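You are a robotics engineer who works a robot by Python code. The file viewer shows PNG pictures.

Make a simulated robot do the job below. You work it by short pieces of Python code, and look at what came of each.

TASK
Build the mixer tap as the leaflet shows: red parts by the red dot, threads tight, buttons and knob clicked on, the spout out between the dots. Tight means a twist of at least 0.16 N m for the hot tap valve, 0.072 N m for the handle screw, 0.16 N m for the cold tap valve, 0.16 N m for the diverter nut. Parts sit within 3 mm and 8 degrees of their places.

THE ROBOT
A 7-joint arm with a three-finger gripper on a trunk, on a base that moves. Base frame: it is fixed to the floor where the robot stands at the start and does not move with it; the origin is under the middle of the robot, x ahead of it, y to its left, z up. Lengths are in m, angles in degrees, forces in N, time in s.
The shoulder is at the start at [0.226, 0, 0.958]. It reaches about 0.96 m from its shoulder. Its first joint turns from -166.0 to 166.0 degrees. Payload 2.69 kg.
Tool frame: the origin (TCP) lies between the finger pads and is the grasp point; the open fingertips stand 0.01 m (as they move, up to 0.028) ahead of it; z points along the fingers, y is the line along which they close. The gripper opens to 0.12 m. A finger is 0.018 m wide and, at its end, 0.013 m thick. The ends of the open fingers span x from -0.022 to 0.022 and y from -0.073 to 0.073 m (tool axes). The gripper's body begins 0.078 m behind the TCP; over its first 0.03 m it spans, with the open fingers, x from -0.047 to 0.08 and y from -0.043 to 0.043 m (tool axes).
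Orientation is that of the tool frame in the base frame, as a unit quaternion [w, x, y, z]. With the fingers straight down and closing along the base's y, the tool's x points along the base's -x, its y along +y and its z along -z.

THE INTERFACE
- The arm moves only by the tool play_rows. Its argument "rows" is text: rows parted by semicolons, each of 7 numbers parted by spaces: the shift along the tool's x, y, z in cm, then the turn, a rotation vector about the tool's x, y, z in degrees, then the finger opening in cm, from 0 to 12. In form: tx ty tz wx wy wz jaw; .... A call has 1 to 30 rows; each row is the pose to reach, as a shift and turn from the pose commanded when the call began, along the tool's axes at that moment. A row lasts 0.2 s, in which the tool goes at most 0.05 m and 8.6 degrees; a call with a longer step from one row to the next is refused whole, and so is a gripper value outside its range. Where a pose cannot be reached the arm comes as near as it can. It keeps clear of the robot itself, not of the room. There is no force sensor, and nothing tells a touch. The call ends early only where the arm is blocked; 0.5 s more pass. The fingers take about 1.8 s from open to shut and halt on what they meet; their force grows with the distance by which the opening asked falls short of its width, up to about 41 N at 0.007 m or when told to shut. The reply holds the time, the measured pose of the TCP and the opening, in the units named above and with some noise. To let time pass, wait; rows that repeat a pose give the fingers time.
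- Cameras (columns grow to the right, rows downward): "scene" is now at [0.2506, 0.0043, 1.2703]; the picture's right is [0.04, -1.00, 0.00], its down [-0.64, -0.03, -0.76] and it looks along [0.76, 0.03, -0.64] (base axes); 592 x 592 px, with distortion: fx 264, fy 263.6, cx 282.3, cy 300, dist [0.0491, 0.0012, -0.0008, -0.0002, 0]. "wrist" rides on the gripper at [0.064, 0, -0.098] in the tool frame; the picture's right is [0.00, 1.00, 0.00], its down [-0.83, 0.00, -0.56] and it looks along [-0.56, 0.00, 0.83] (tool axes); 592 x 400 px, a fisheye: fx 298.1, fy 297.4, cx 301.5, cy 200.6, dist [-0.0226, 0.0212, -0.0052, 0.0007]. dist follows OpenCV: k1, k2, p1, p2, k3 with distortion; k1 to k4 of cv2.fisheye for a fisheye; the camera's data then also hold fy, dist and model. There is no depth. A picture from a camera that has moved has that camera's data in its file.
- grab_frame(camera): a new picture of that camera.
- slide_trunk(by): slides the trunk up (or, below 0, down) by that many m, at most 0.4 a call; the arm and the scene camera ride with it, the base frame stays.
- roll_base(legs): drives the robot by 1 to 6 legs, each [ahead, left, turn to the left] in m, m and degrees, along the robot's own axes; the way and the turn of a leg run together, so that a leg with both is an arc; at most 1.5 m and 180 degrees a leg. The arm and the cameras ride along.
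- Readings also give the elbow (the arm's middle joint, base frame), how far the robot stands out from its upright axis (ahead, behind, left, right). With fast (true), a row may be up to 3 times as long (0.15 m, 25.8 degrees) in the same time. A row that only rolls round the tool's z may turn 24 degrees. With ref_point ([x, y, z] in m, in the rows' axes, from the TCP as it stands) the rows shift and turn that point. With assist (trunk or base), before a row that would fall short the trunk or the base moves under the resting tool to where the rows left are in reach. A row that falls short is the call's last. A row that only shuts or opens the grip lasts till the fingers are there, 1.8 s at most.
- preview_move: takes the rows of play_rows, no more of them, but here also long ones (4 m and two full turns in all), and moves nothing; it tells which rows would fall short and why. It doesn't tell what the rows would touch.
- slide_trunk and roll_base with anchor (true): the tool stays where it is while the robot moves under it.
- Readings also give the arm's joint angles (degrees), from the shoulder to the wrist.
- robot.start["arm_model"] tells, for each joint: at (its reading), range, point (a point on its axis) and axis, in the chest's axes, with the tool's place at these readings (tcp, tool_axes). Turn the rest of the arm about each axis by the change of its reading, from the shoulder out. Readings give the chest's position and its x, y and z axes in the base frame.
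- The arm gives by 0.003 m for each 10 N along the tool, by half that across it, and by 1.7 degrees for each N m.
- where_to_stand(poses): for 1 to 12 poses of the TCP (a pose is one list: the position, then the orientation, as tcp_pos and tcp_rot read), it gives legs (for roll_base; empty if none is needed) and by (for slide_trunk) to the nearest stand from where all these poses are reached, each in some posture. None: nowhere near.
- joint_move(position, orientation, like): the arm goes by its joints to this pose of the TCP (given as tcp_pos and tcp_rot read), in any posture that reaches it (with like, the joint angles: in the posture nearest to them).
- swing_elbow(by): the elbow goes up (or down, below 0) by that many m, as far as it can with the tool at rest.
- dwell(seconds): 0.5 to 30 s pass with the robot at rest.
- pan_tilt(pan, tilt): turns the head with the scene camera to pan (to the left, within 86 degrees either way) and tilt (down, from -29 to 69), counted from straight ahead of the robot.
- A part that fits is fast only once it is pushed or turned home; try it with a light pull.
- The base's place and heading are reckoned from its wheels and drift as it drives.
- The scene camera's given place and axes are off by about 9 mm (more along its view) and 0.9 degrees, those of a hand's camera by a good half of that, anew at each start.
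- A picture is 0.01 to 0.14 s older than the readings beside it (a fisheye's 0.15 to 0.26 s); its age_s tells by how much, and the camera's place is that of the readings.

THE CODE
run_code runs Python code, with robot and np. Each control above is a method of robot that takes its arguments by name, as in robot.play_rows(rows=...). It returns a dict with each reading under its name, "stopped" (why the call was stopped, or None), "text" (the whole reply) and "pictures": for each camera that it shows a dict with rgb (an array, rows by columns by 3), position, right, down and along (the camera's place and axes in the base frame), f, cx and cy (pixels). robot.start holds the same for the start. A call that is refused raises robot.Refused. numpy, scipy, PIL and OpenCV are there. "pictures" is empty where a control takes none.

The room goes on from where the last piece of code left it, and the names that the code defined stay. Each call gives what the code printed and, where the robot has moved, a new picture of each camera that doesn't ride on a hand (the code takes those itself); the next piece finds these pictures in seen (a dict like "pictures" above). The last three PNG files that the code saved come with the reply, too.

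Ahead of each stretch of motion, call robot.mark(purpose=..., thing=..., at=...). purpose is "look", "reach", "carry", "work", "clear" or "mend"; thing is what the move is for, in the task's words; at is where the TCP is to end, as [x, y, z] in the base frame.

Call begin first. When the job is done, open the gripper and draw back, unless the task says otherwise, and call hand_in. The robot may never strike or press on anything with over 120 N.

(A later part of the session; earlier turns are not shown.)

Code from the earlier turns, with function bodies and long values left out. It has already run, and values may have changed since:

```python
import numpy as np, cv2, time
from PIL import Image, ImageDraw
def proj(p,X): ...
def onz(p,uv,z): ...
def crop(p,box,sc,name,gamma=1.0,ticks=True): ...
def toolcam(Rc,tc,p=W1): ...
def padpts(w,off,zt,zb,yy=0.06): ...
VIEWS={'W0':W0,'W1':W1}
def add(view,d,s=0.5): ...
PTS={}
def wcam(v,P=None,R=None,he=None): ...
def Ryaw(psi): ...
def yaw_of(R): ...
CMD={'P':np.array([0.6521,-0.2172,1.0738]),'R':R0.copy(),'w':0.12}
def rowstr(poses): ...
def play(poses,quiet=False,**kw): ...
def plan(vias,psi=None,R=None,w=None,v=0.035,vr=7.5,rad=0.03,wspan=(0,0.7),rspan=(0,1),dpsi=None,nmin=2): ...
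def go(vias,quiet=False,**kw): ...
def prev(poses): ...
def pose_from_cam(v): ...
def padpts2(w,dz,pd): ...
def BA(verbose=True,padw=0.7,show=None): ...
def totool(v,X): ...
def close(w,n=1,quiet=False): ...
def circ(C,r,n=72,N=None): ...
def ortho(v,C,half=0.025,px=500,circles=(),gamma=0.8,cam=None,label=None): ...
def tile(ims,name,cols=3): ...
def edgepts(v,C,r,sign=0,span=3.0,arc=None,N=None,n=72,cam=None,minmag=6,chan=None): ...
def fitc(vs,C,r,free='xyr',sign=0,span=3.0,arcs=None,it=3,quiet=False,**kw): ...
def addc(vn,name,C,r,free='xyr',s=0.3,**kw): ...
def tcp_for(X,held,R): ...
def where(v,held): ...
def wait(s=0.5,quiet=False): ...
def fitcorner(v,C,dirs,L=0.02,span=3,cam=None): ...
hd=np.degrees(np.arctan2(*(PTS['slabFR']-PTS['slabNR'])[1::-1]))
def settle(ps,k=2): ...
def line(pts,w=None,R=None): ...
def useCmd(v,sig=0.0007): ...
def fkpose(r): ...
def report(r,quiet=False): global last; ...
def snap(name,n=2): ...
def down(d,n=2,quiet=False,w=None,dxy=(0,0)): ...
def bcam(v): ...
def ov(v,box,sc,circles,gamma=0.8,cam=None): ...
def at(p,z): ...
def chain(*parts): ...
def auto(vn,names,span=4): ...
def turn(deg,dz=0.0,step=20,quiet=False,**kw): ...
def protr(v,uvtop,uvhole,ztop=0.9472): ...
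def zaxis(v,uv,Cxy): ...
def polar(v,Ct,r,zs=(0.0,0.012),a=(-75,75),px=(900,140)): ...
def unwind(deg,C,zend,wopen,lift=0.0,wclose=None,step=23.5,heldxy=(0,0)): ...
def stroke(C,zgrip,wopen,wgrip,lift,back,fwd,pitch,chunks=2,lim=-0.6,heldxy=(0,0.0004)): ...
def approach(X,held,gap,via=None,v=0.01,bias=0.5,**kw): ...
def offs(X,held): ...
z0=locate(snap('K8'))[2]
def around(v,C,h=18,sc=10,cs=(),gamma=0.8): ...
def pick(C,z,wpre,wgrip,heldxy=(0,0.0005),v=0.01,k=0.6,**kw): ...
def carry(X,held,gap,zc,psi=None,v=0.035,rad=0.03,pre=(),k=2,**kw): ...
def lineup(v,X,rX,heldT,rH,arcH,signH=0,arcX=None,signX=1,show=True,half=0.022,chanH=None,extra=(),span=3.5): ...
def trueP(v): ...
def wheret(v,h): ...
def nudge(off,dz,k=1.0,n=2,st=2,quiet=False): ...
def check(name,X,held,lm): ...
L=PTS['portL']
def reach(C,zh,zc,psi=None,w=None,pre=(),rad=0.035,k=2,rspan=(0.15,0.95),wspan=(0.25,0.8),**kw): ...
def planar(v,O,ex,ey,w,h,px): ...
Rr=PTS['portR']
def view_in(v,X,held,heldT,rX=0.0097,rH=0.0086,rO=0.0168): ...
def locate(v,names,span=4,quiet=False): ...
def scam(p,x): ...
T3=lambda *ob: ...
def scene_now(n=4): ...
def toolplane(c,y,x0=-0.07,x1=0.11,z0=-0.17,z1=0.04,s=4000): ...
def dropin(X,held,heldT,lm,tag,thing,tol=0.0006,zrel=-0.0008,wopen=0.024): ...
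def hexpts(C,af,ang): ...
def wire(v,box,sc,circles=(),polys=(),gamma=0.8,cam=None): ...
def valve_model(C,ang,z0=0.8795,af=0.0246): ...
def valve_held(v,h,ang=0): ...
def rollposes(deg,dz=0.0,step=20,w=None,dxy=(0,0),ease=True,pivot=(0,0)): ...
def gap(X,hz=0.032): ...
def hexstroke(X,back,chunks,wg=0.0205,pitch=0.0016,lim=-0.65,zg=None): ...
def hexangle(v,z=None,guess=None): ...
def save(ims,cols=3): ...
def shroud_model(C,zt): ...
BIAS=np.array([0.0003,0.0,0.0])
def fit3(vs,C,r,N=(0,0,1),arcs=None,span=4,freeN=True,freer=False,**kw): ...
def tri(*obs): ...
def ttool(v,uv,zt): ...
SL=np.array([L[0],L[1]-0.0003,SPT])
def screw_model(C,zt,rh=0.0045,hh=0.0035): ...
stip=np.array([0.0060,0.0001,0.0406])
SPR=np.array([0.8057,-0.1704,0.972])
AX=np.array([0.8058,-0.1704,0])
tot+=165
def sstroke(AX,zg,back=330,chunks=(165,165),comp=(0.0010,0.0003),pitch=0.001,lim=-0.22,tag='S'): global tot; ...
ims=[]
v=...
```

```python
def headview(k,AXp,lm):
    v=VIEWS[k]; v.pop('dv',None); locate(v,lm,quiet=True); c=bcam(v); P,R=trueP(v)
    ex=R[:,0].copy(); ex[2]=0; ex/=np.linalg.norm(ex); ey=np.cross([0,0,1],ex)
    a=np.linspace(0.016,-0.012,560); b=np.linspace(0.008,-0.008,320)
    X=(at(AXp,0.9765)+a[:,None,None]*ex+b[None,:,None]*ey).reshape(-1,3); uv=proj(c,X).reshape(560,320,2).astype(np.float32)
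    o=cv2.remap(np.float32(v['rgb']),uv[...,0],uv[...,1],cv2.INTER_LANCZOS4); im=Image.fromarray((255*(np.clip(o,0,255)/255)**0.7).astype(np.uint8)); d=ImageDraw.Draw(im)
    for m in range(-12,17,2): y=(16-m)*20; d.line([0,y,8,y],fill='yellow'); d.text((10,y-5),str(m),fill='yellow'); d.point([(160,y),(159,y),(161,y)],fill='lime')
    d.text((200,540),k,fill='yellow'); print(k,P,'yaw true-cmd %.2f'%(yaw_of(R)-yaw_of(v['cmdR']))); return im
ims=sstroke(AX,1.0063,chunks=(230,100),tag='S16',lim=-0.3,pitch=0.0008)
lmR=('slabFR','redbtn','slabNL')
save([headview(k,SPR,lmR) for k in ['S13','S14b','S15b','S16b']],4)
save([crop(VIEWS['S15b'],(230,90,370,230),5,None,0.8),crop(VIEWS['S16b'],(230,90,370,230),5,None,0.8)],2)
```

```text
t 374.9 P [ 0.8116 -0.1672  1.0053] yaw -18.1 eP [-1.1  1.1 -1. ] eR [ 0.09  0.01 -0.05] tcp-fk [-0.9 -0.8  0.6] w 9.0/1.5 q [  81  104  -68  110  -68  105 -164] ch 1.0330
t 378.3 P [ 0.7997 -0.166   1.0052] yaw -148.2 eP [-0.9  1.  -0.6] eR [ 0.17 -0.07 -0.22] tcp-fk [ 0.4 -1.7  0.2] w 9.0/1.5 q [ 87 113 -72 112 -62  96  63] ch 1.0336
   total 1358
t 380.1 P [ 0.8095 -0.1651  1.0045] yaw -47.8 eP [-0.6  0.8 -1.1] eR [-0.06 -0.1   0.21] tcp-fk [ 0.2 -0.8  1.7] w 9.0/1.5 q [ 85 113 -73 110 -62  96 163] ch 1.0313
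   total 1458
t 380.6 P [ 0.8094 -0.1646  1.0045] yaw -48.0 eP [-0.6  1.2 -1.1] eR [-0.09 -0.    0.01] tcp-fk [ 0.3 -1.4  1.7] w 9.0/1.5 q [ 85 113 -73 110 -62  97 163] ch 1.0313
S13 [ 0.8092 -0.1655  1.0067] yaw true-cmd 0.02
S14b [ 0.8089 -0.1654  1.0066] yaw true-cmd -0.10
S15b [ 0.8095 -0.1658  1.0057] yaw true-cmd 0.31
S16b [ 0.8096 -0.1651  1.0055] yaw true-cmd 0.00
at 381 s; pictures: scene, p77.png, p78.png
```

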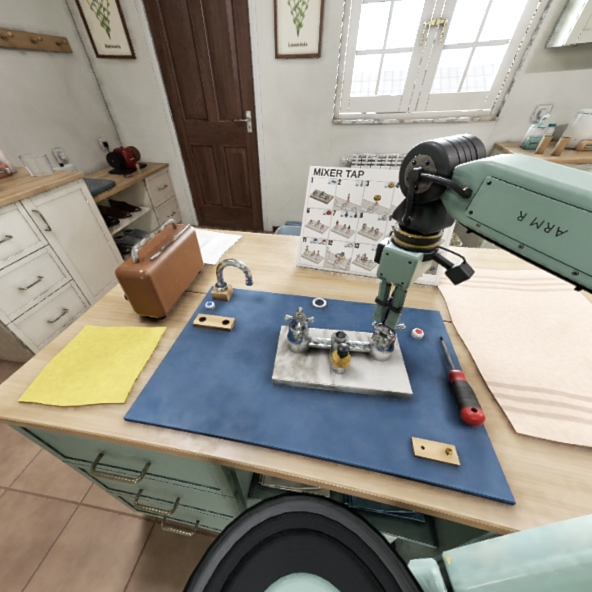

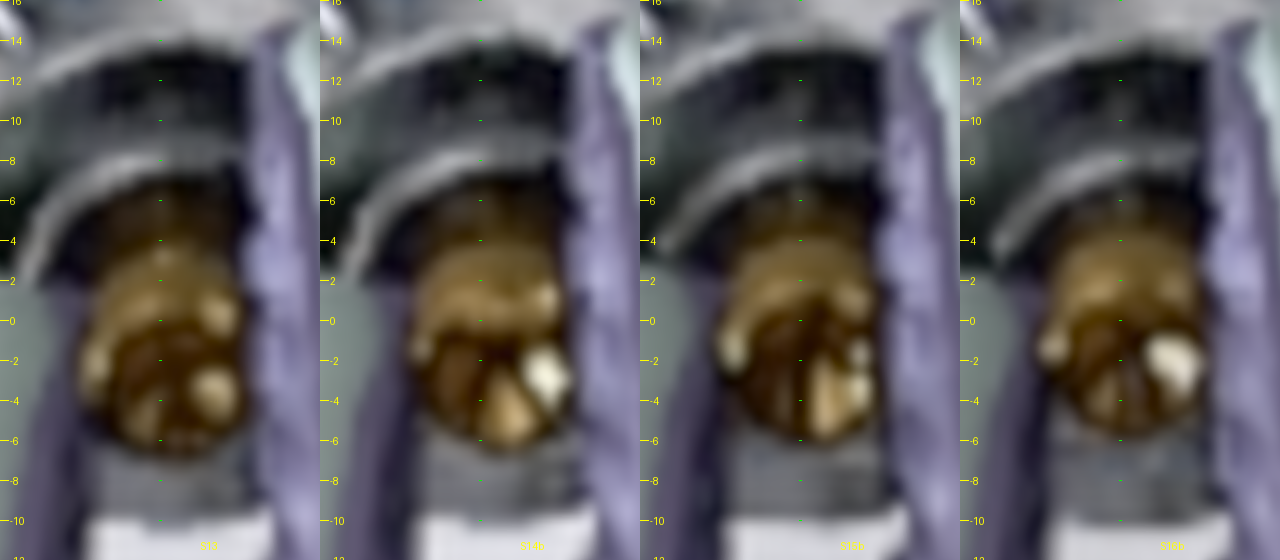

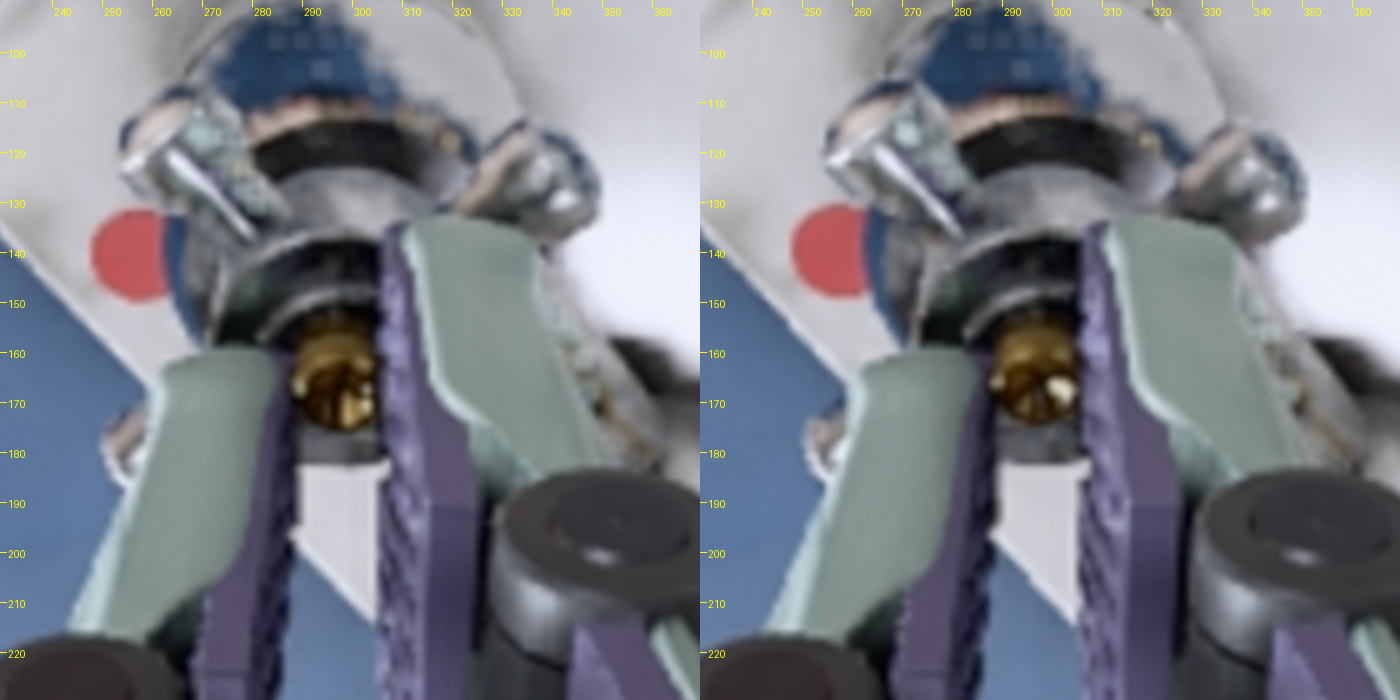

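```python
play(unwind(120,AX+np.array([0.0004,0,0]),1.0072,0.020,lift=0.002,heldxy=(0.0062,0.0001),wclose=0.0015)); wait(0.5)
lm2=('reddot','slabFR','bluedot','portC','slabFL')
def zread(k):
    v=snap(k,4); locate(v,lm2,quiet=True); P=trueP(v)[0]; print(k,'true z %.4f'%P[2],'true-cmd',((P-CMD['P'])*1000).round(2),'yaw %.2f'%(yaw_of(trueP(v)[1])-yaw_of(CMD['R']))); return P[2]
z0=zread('S17'); ims=[crop(VIEWS['S17'],(275,140,320,190),10,None,0.7)]
for i in range(2):
    play(settle(line([CMD['P']-[0,0,0.0018],CMD['P']-[0,0,0.0036]]),2)); z=zread('S18%d'%i); ims.append(crop(VIEWS['S18%d'%i],(275,140,320,190),10,None,0.7))
    if z<z0-0.001: break
save(ims,3)
```

```text
Traceback (most recent call last):
  File "code193", line 1, in <module>
    play(unwind(120,AX+np.array([0.0004,0,0]),1.0072,0.020,lift=0.002,heldxy=(0.0062,0.0001),wclose=0.0015)); wait(0.5)
    ~~~~^^^^^^^^^^^^^^^^^^^^^^^^^^^^^^^^^^^^^^^^^^^^^^^^^^^^^^^^^^^^^^^^^^^^^^^^^^^^^^^^^^^^^^^^^^^^^^^^^^^^
  File "code10", line 23, in play
    r=robot.play_rows(rows=rowstr(poses),**kw)
Refused: row 2 steps farther than a row can; nothing moved
at 381 s; pictures: scene
```

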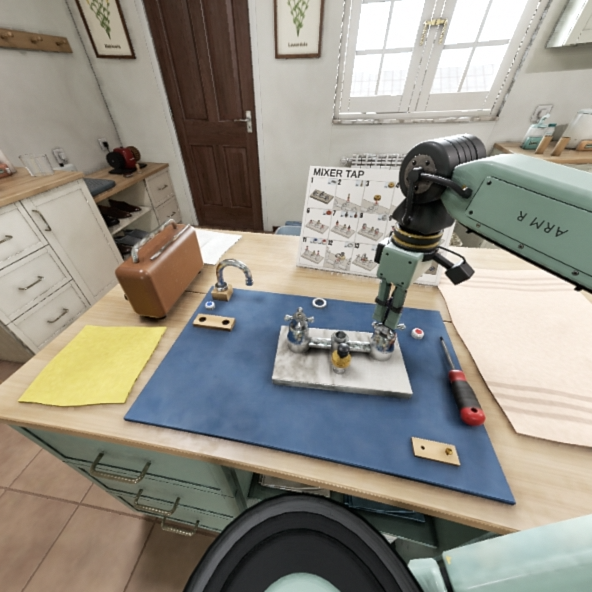

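```python
lm2=('reddot','slabFR','bluedot','portC','slabFL')
def zread(k):
    v=snap(k,4); locate(v,lm2,quiet=True); P=trueP(v)[0]; print(k,'true z %.4f'%P[2],'true-cmd',((P-CMD['P'])*1000).round(2),'yaw %.2f'%(yaw_of(trueP(v)[1])-yaw_of(CMD['R']))); return P[2]
ps=line([CMD['P']],w=0.017)+rollposes(-120,1.0072-CMD['P'][2],step=16,w=0.017,pivot=(0.0062,0.0001),dxy=(0.0004,0)); ps.append((ps[-1][0],ps[-1][1],0.0015))
play(ps); wait(0.5)
z0=zread('S17'); ims=[crop(VIEWS['S17'],(275,140,320,190),10,None,0.7)]
for i in range(2):
    play(settle(line([CMD['P']-[0,0,0.0018],CMD['P']-[0,0,0.0036]]),2)); z=zread('S18%d'%i); ims.append(crop(VIEWS['S18%d'%i],(275,140,320,190),10,None,0.7))
    if z<z0-0.001: break
save(ims,3)
```

```text
t 384.1 P [ 0.7992 -0.1684  1.0055] yaw -168.2 eP [-1.   0.6 -1.7] eR [ 0.13  0.17 -0.21] tcp-fk [ 0.1 -0.3  0.5] w 9.0/1.5 q [ 85 107 -68 112 -66 102  45] ch 1.0313
t 384.6 P [ 0.7992 -0.1684  1.0055] yaw -168.2 eP [-1.   0.6 -1.7] eR [ 0.13  0.17 -0.21] tcp-fk [ 0.1 -0.3  0.5] w 9.0/1.5 q [ 85 107 -68 112 -66 102  45] ch 1.0313
S17 true z 1.0058 true-cmd [-0.65 -0.18 -1.36] yaw -0.25
t 385.5 P [ 0.7997 -0.1683  1.006 ] yaw -168.2 eP [-0.5  0.7  2.4] eR [ 0.15  0.09 -0.19] tcp-fk [-0.3 -0.4 -0. ] w 9.0/1.5 q [ 85 107 -68 112 -66 102  45] ch 1.0322
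S180 true z 1.0059 true-cmd [-0.46 -0.26  2.3 ] yaw -0.24
t 386.4 P [ 0.8001 -0.1686  1.0052] yaw -168.2 eP [-0.1  0.4  5.2] eR [ 0.22  0.11 -0.24] tcp-fk [-0.7 -0.2  0.7] w 9.0/1.5 q [ 85 107 -68 112 -66 102  45] ch 1.0323
S181 true z 1.0058 true-cmd [-0.34 -0.4   5.76] yaw -0.27
at 386 s; pictures: scene, p79.png
```

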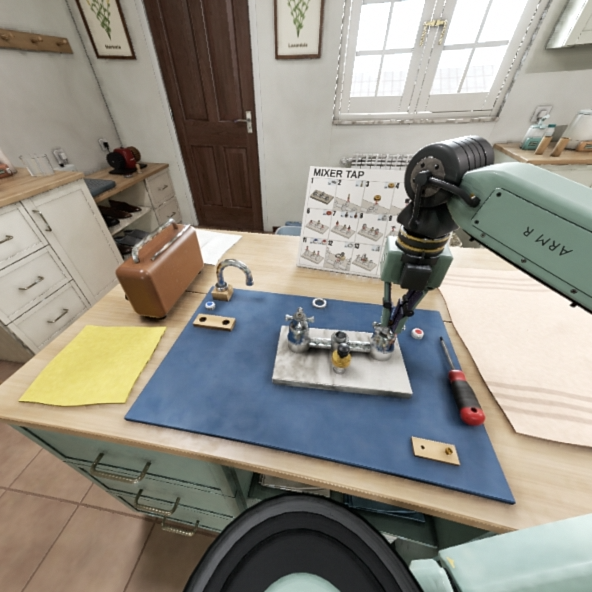

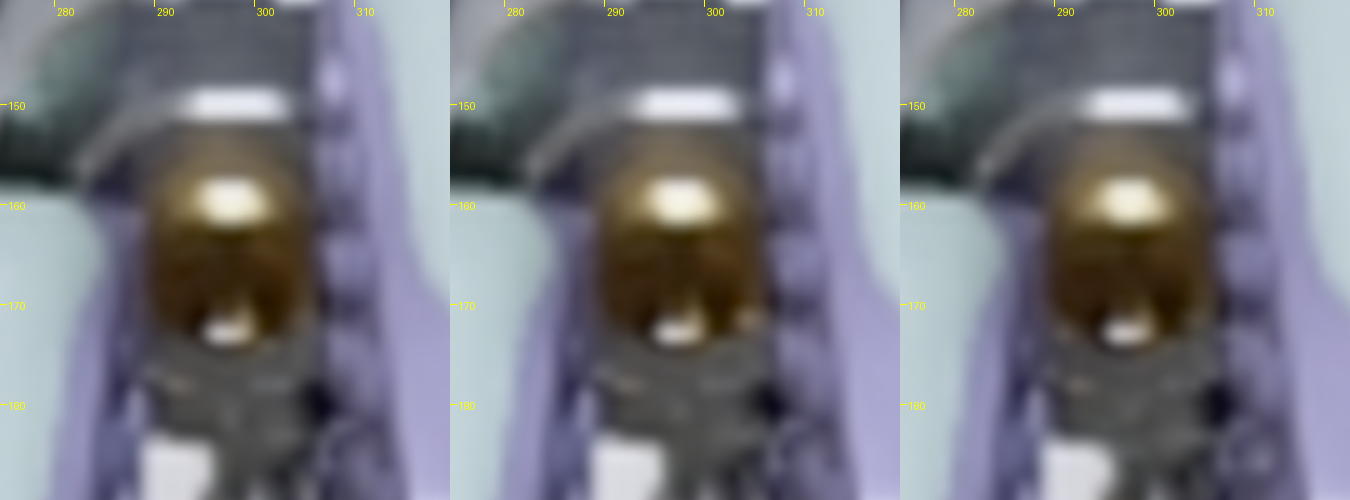

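```python
play(line([at(CMD['P'],1.0035),at(CMD['P'],1.0058)]))
for d in (60,60):
    r=turn(d,0,step=12,pivot=(0.0062,0.0001),dxy=(-0.0002,0)); tot+=d
wait(0.5); v=snap('S19',4)
save([headview(k,SPR,lmR) for k in ['S14b','S15b','S16b','S19']],4)
save([crop(VIEWS['S16b'],(230,90,370,230),5,None,0.8),crop(VIEWS['S19'],(230,90,370,230),5,None,0.8)],2)
```

```text
t 387.0 P [ 0.7992 -0.1684  1.0061] yaw -168.1 eP [-1.   0.6  0.3] eR [ 0.13  0.17 -0.11] tcp-fk [ 0.1 -0.3 -0.2] w 9.0/1.5 q [ 85 107 -68 112 -66 102  45] ch 1.0319
t 388.6 P [ 0.8028 -0.1633  1.0058] yaw -108.1 eP [-1.3  1.2  0. ] eR [ 0.05  0.11 -0.13] tcp-fk [ 1.  -0.6  0.3] w 9.0/1.5 q [ 85 111 -71 112 -63  99 104] ch 1.0321
t 390.2 P [ 0.8091 -0.1657  1.0056] yaw -48.2 eP [-0.9  0.1 -0.2] eR [-0.1   0.12 -0.15] tcp-fk [-0.2 -0.1  1. ] w 9.0/1.5 q [ 85 112 -72 110 -63  98 163] ch 1.0321
t 390.7 P [ 0.809  -0.1656  1.0059] yaw -48.3 eP [-1.1  0.3  0.1] eR [-0.01  0.   -0.28] tcp-fk [-0.2 -0.2  0.7] w 9.0/1.5 q [ 85 112 -72 110 -63  98 163] ch 1.0321
S14b [ 0.8089 -0.1654  1.0066] yaw true-cmd -0.10
S15b [ 0.8095 -0.1658  1.0057] yaw true-cmd 0.31
S16b [ 0.8096 -0.1651  1.0055] yaw true-cmd 0.00
S19 [ 0.8085 -0.1661  1.0059] yaw true-cmd -0.31
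at 391 s; pictures: scene, p80.png, p81.png
```

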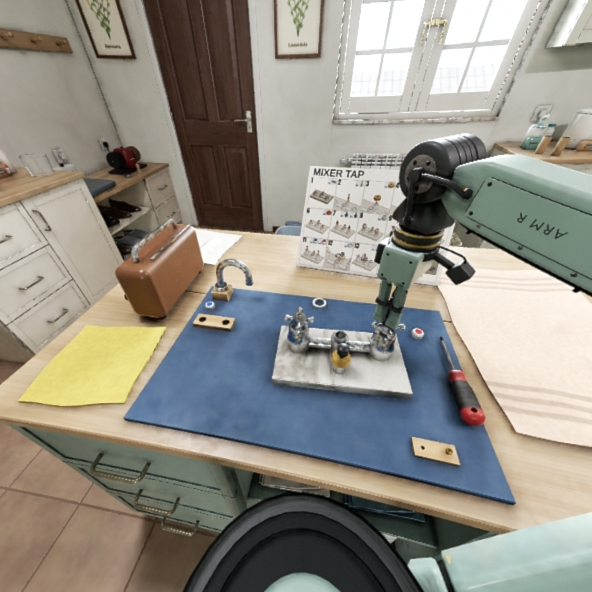

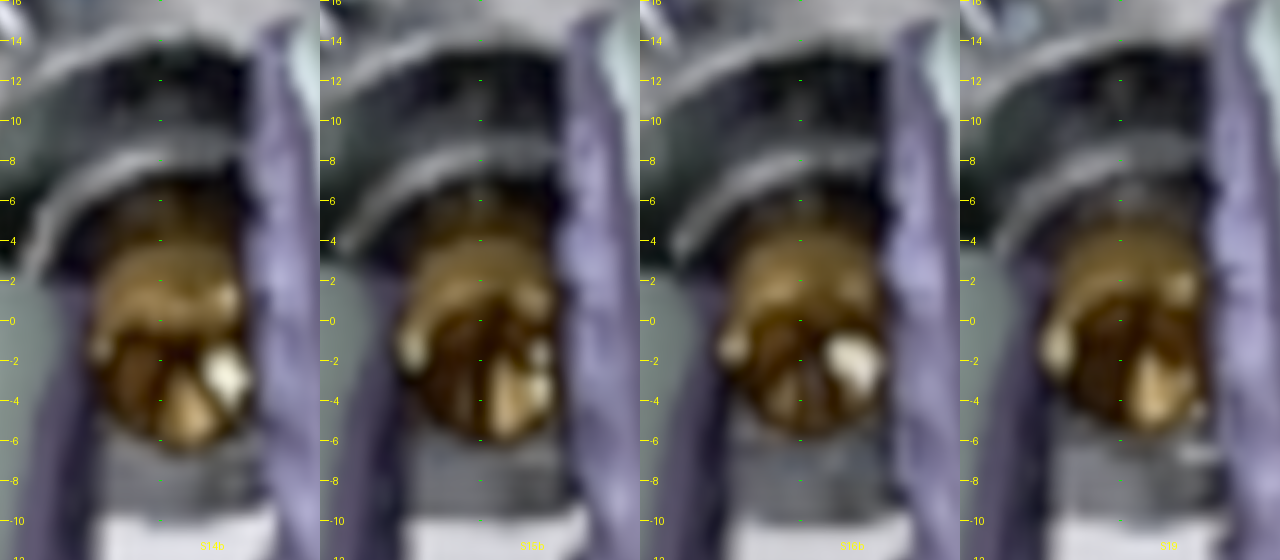

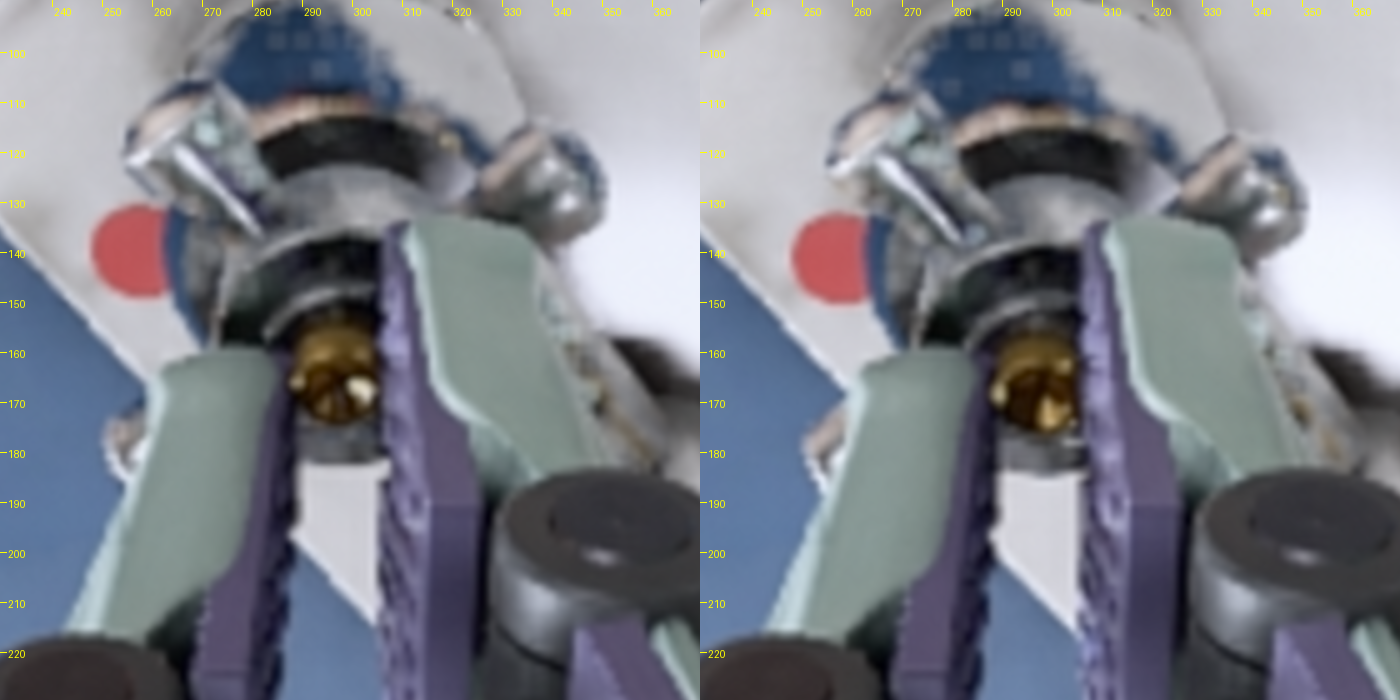

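```python
ims=sstroke(AX,1.0062,chunks=(150,90,90),tag='S20',lim=-0.6,pitch=0.0004)
save([headview(k,SPR,lmR) for k in ['S13','S14b','S15b','S16b','S19','S20b']],6)
save([crop(VIEWS['S19'],(230,90,370,230),5,None,0.8),crop(VIEWS['S20b'],(230,90,370,230),5,None,0.8)],2)
```

```text
t 395.8 P [ 0.8118 -0.1674  1.0049] yaw -18.0 eP [-1.   0.8 -1.3] eR [-0.25 -0.18 -0.04] tcp-fk [-1.1 -1.2  2.5] w 9.0/1.5 q [  81  103  -67  110  -69  106 -163] ch 1.0315
t 398.3 P [ 0.8026 -0.1696  1.0052] yaw 132.0 eP [ 1.   5.4 -0.8] eR [0.48 0.87 0.01] tcp-fk [ 0.8 -0.1 -0.2] w 4.8/1.5 q [ 87 112 -72 111 -62  96 -18] ch 1.0333
   total 1728
t 400.0 P [ 0.7997 -0.1669  1.0084] yaw -137.9 eP [-1.6 -0.8  2.5] eR [0.04 0.45 0.13] tcp-fk [ 0.2 -0.8 -0.2] w 0.1/1.5 q [ 86 111 -71 112 -63  98  74] ch 1.0336
   total 1818
t 401.7 P [ 0.8078 -0.1653  1.0082] yaw -47.8 eP [-2.2  0.6  2.4] eR [0.09 0.02 0.24] tcp-fk [-0.5 -0.8  0.9] w 0.1/1.5 q [ 85 113 -72 111 -62  97 163] ch 1.0324
   total 1908
t 402.2 P [ 0.8076 -0.1656  1.0077] yaw -47.7 eP [-2.4  0.3  1.8] eR [0.03 0.09 0.28] tcp-fk [-0.3 -0.5  1.4] w 0.1/1.5 q [ 85 113 -72 111 -62  97 163] ch 1.0324
S13 [ 0.8092 -0.1655  1.0067] yaw true-cmd 0.02
S14b [ 0.8089 -0.1654  1.0066] yaw true-cmd -0.10
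S15b [ 0.8095 -0.1658  1.0057] yaw true-cmd 0.31
S16b [ 0.8096 -0.1651  1.0055] yaw true-cmd 0.00
S19 [ 0.8085 -0.1661  1.0059] yaw true-cmd -0.31
S20b [ 0.8074 -0.1655  1.008 ] yaw true-cmd 0.24
at 402 s; pictures: scene, p82.png, p83.png
```

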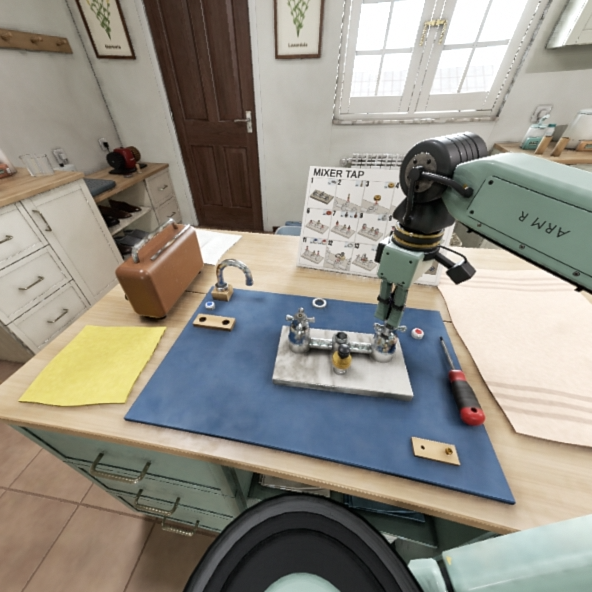

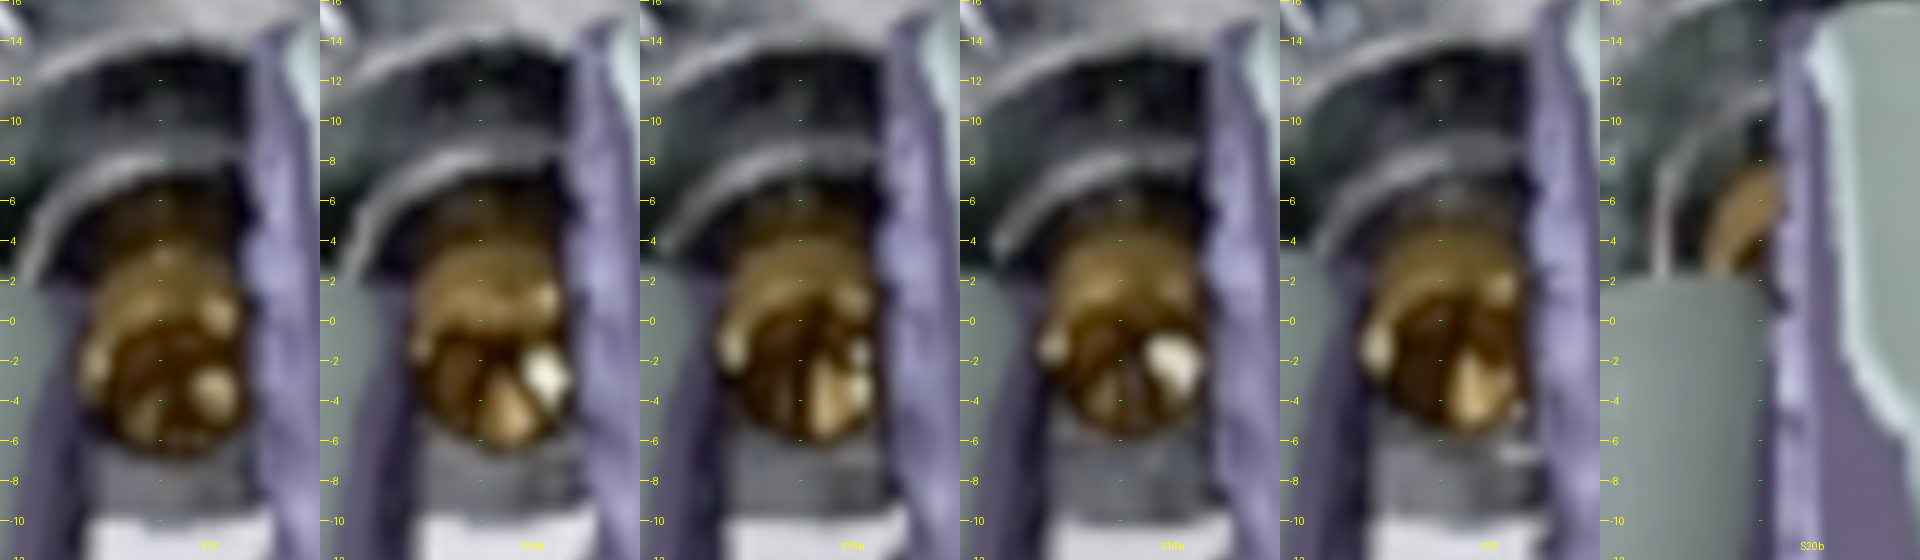

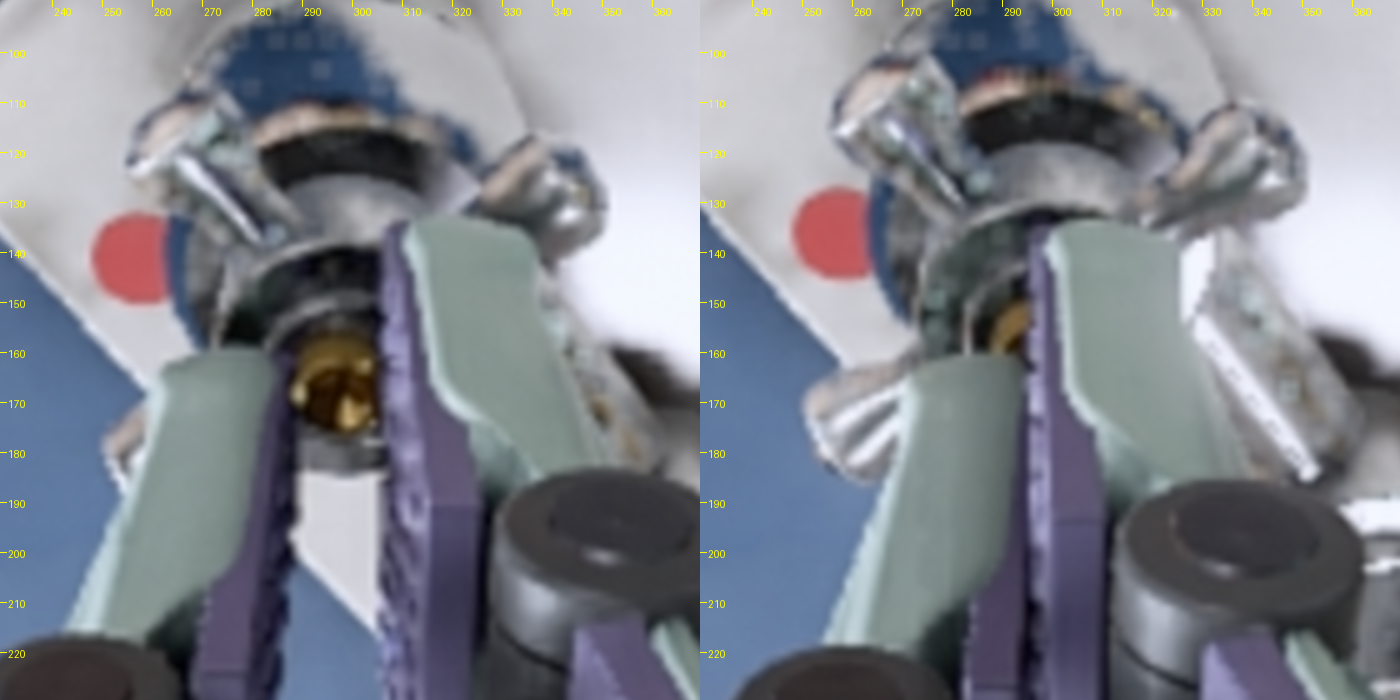

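```python
robot.mark(purpose='clear',thing='right handle screw',at=[0.81,-0.166,1.03])
p0=CMD['P'].copy()
play(settle(line([p0+[-0.001,0,0.004]])+line([p0+[-0.001,0,0.012],p0+[-0.001,0,0.02],p0+[-0.001,0,0.023]],w=0.024),2))
v=snap('S21',6); locate(v,('redbtn',))
s_=scene_now(6)
sl=[PTS[k] for k in ['slabNR','slabFR','slabFL','slabNL','slabNR']]
save([wire(v,(0,0,592,400),2,[(PTS['reddot'],0.008),(PTS['portC'],0.0104),(PTS['redbtn'],0.007),(at(SPR,0.9765),0.008)],[sl],1.0)],1)
save([wire(s_,(255,290,435,410),6,[],[sl],1.0,cam=s_)],1)
```

```text
t 403.5 P [ 0.8083 -0.1654  1.0296] yaw -47.8 eP [-0.7  0.5  0.7] eR [ 0.06 -0.03  0.21] tcp-fk [-0.7 -0.6  1.3] w 24.1/24.0 q [ 84 112 -69 108 -62 101 163] ch 1.0325
S21 pic pose [ 0.8078 -0.1652  1.0293] dv [-0.51  0.17 -0.26] [ 0.01  0.01 -0.  ] res [ 0.1 -0.1]
at 404 s; pictures: scene, p84.png, p85.png
```

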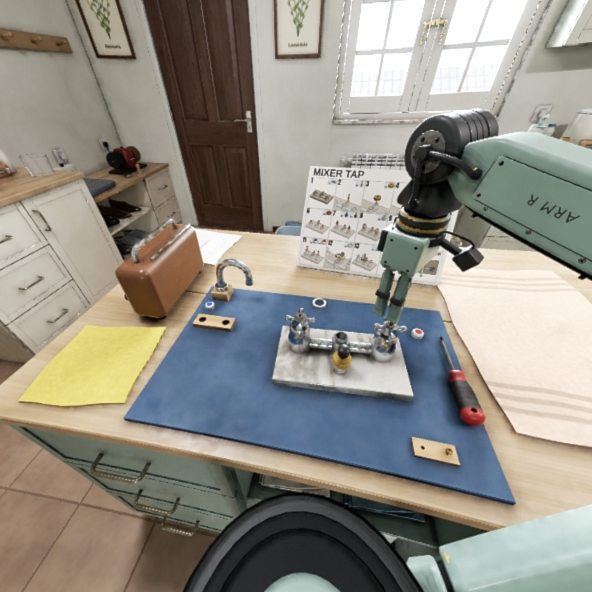

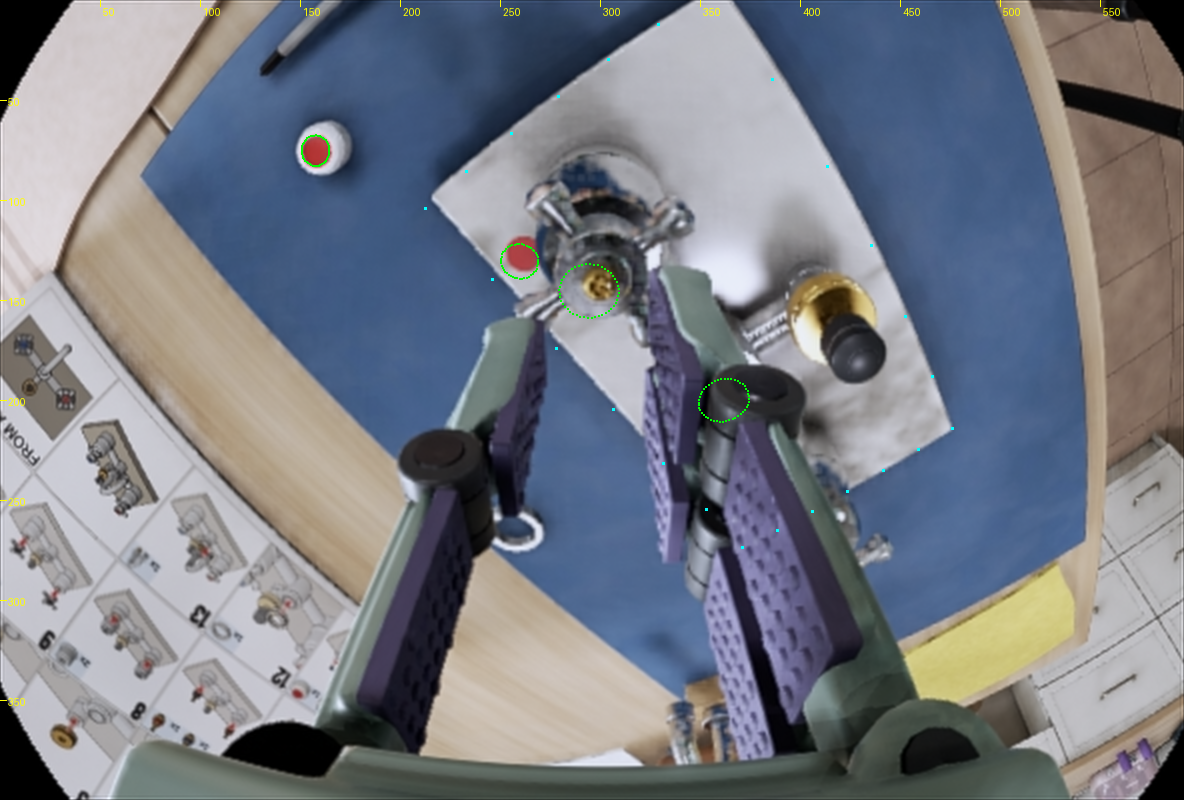

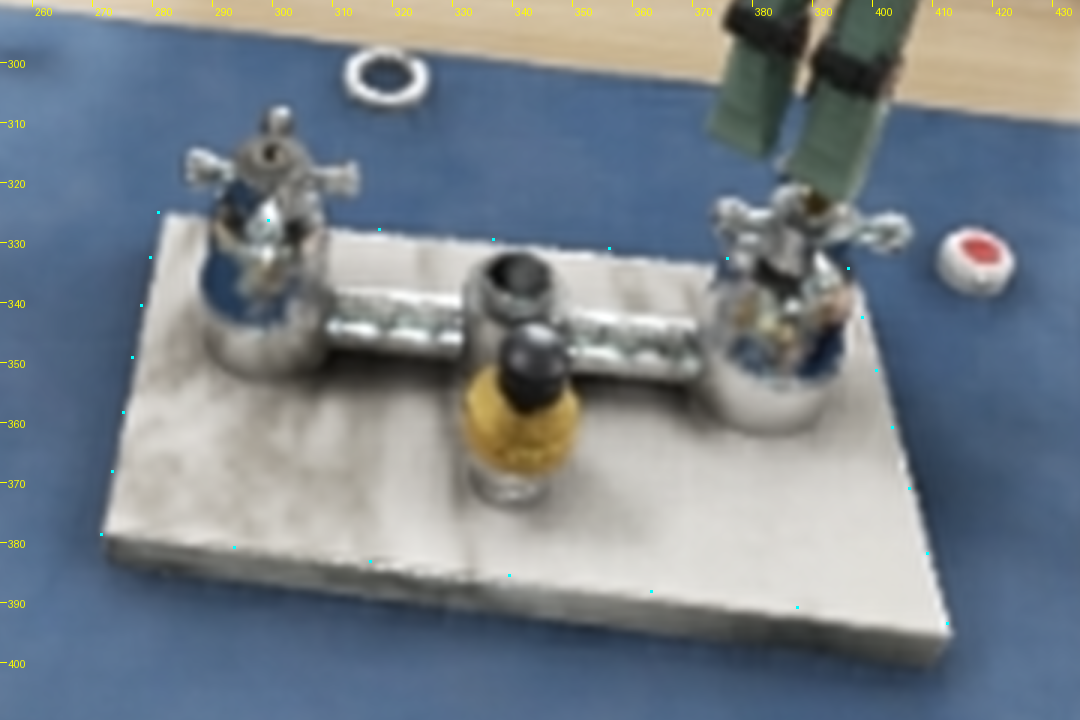

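```python
v=VIEWS['S21']; c=bcam(v)
OLD={k:np.array(PTS[k]).copy() for k in PTS}
q=onz(c,np.array([(216,98.7),(476,214.8),(70.8,88)]),0.8862); print(q)
print('matFR',onz(c,np.array([(70.8,88)]),0.8682),PTS['matFR'])
a=fitcorner(v,q[0],(hd-1+180,hd-1+90),L=0.015,cam=c); b=fitcorner(v,q[1],(hd-1,hd-1+270),L=0.02,cam=c); print(a,OLD['slabFR'],b,OLD['slabNL'])
rd,_=fitc([dict(v,P=trueP(v)[0],R=trueP(v)[1])],OLD['reddot']+[-0.003,-0.002,0],0.008,'xy',chan=[-1,1,0],sign=1,span=4); print(rd,OLD['reddot'])
def rigid(A,B):
    A=np.array(A)[:,:2];B=np.array(B)[:,:2]; a=A-A.mean(0); b=B-B.mean(0)
    th=np.arctan2((a[:,0]*b[:,1]-a[:,1]*b[:,0]).sum(),(a*b).sum()); M=np.array([[np.cos(th),-np.sin(th)],[np.sin(th),np.cos(th)]]); t=B.mean(0)-M@A.mean(0)
    print('rot %.2f'%np.degrees(th),'res',((A@M.T+t-B)*1000).round(2).tolist()); return th,M,t
th,M,t=rigid([OLD['slabFR'],OLD['slabNL'],OLD['reddot']],[a,b,rd])
save([crop(VIEWS['S20a'],(275,140,320,190),10,None,0.7),crop(v,(270,115,325,170),9,None,0.8)],2)
```

```text
[[ 0.8519 -0.22    0.8862]
 [ 0.7323  0.0527  0.8862]
 [ 0.9463 -0.3466  0.8862]]
matFR [ 0.9604 -0.3564  0.8682] [ 0.9606 -0.3588  0.8682]
[ 0.8525 -0.2218  0.8862] [ 0.8573 -0.2191  0.8862] [0.7323 0.0516 0.8862] [0.7317 0.0515 0.886 ]
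fit C [ 0.8418 -0.175   0.8865] r 8.00 n 62 med px 0.21
[ 0.8418 -0.175   0.8865] [ 0.8457 -0.1734  0.8865]
rot -1.14 res [[-0.0, 0.44], [-0.02, 0.09], [0.02, -0.53]]
at 404 s; pictures: p86.png
```

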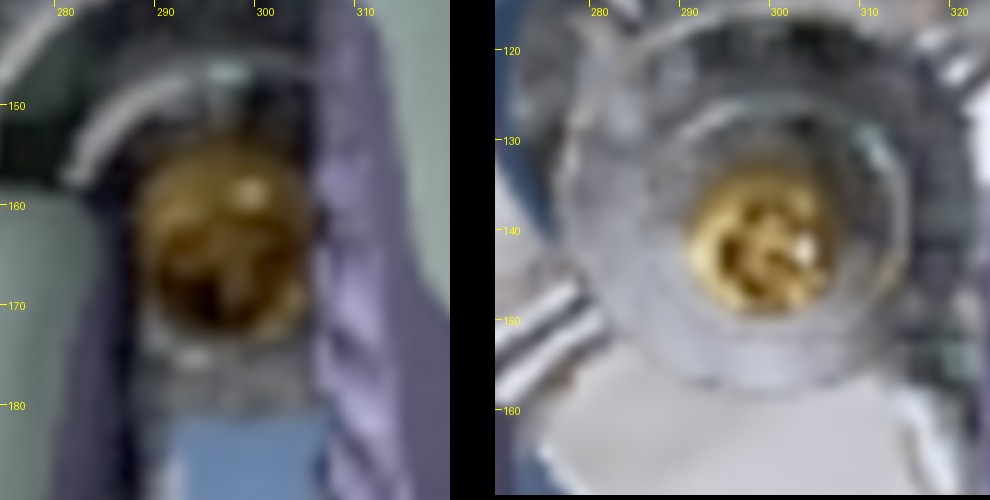

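```python
SLABPTS=['portR','portL','portC','portD','slabFR','slabFL','slabNR','slabNL','slabNRb','reddot','bluedot']
def moveslab(th,M,t):
    global hd,L,Rr,SPR,SL
    for k in SLABPTS:
        p=np.array(PTS[k],float); p[:2]=M@p[:2]+t; PTS[k]=p
    hd+=np.degrees(th); L=PTS['portL'].copy(); Rr=PTS['portR'].copy()
    SPR=at(M@SPR[:2]+t,SPR[2]); SL=at(M@SL[:2]+t,SL[2]); print('hd',hd,'L',L,'R',Rr)
moveslab(th,M,t)
robot.mark(purpose='reach',thing='second handle screw',at=[0.616,-0.231,0.908])
CB=np.array([0.6222,-0.2327,0.883]); R_=Ryaw(200); T_=CB-R_@np.array([0.0063,0,0])
ps=settle(plan([at(T_,1.0)+[0.02,0.007,0],at(T_,0.922)-BIAS],psi=200,w=0.020,rad=0.08,rspan=(0,0.95)),2)
print(np.array([np.r_[p[0],yaw_of(p[1])] for p in ps]).round(3)[::2])
play(ps)
v=snap('T1',4)
save([ov(v,(255,110,345,210),8,screw_model(CB,0.883),0.8)],1)
```

```text
hd -5.166834317066032 L [ 0.818  -0.0014  0.9266] R [ 0.8019 -0.1713  0.9269]
[[   0.808   -0.166    1.029  -48.559]
 [   0.8     -0.169    1.027  -53.027]
 [   0.783   -0.175    1.024  -61.964]
 [   0.758   -0.183    1.02   -75.259]
 [   0.729   -0.193    1.015  -89.904]
 [   0.7     -0.202    1.01  -104.549]
 [   0.672   -0.212    1.    -119.195]
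 [   0.648   -0.22     0.983 -133.84 ]
 [   0.63    -0.226    0.959 -146.861]
 [   0.621   -0.229    0.939 -155.463]
 [   0.617   -0.23     0.926 -159.596]
 [   0.616   -0.231    0.922 -160.   ]
 [   0.616   -0.231    0.922 -160.   ]]
t 408.6 P [ 0.6147 -0.2307  0.9193] yaw -160.0 eP [-1.3 -0.1 -2.7] eR [ 0.12 -0.   -0.  ] tcp-fk [-0.2 -0.2  0.8] w 20.1/20.0 q [120  94 -67 138 -70 102  41] ch 1.0307
at 409 s; pictures: scene, p87.png
```

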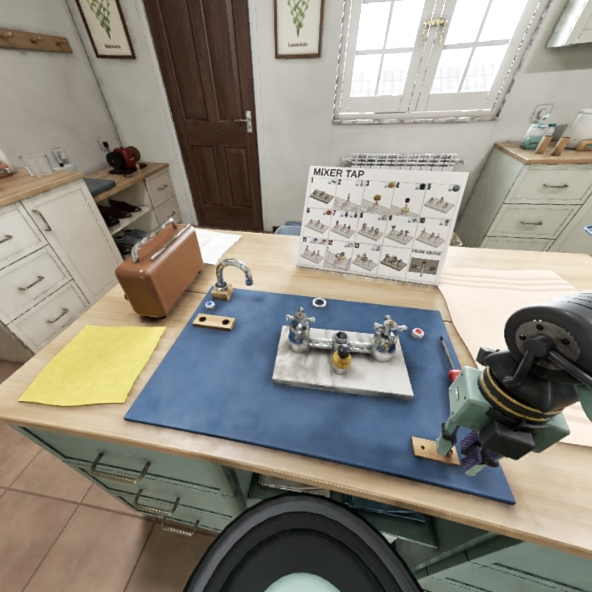

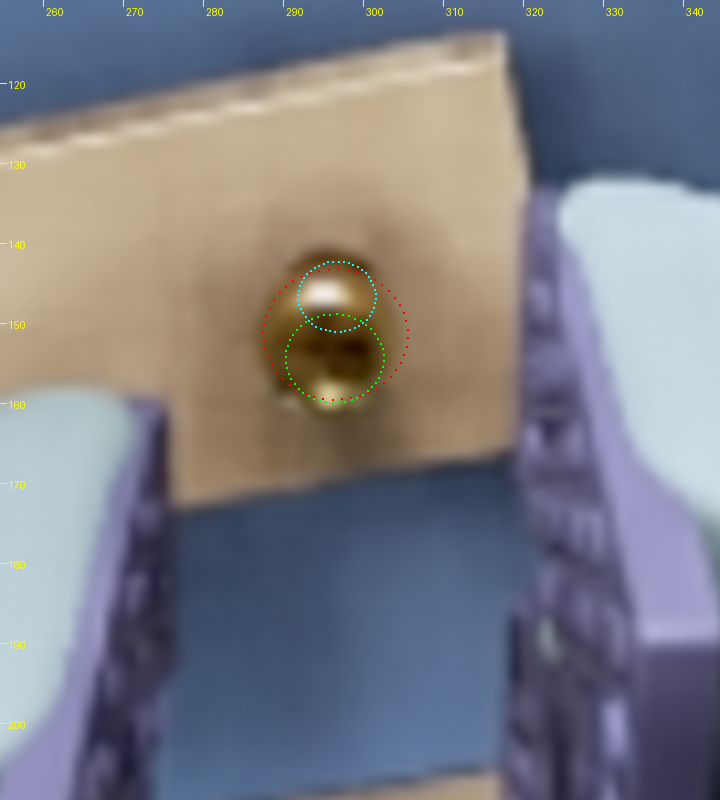

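```python
CB2=CB+Ryaw(200)@np.array([0.0004,-0.0005,0])
g=at(CB2-Ryaw(200)@np.array([0.0063,0,0]),0.9083)+[0.0005,0,0]
play(settle(plan([g],w=0.017,v=0.008),2))
v=snap('T2',4)
save([crop(v,(265,125,335,215),8,None,0.7),crop(VIEWS['S2'],(265,125,335,215),8,None,0.7)],2)
print(onz(wcam(v),np.array([(298,168)]),0.883))
```

```text
t 409.8 P [ 0.6162 -0.2295  0.9081] yaw -160.1 eP [-1.1  0.7 -0.2] eR [ 0.19  0.09 -0.05] tcp-fk [-0.6 -1.2  1.1] w 17.0/17.0 q [120  93 -69 138 -72 102  41] ch 1.0313
[ 0.6219 -0.2318  0.883 ]
at 410 s; pictures: scene, p88.png
```

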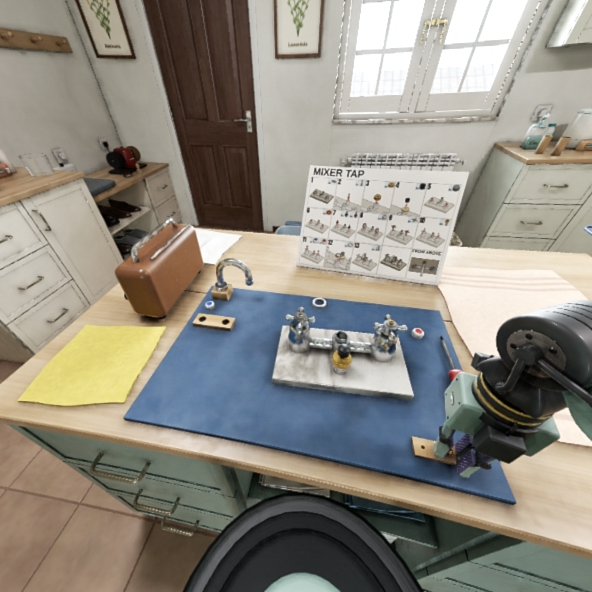

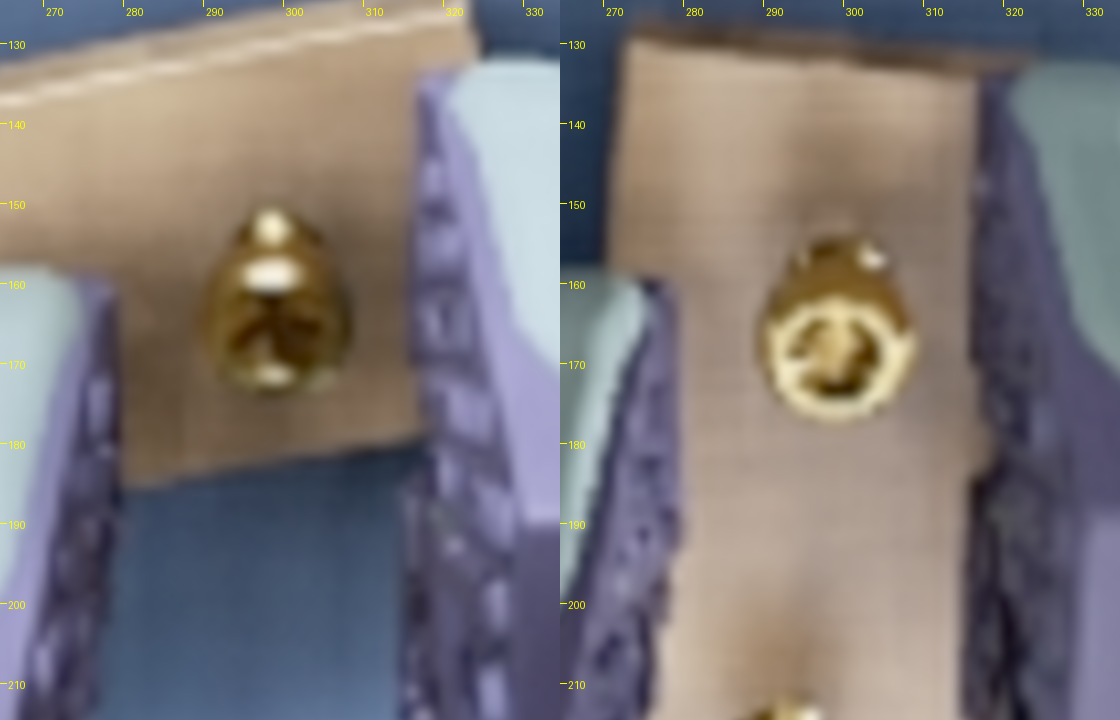

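```python
p=CMD['P']+CMD['R']@np.array([0.0012,0.0005,0.0003])
play(line([p,p])+line([p],w=0.0015))
v=snap('T3',4)
save([crop(v,(265,125,335,215),8,None,0.7),crop(VIEWS['S3'],(265,125,335,215),8,None,0.7)],2)
```

```text
t 411.3 P [ 0.617  -0.2304  0.9079] yaw -160.0 eP [-1.3  0.7 -0.1] eR [ 0.21  0.08 -0.04] tcp-fk [ 1.5 -1.6  1.4] w 8.7/1.5 q [120  93 -69 138 -72 102  41] ch 1.0313
at 411 s; pictures: scene, p89.png
```

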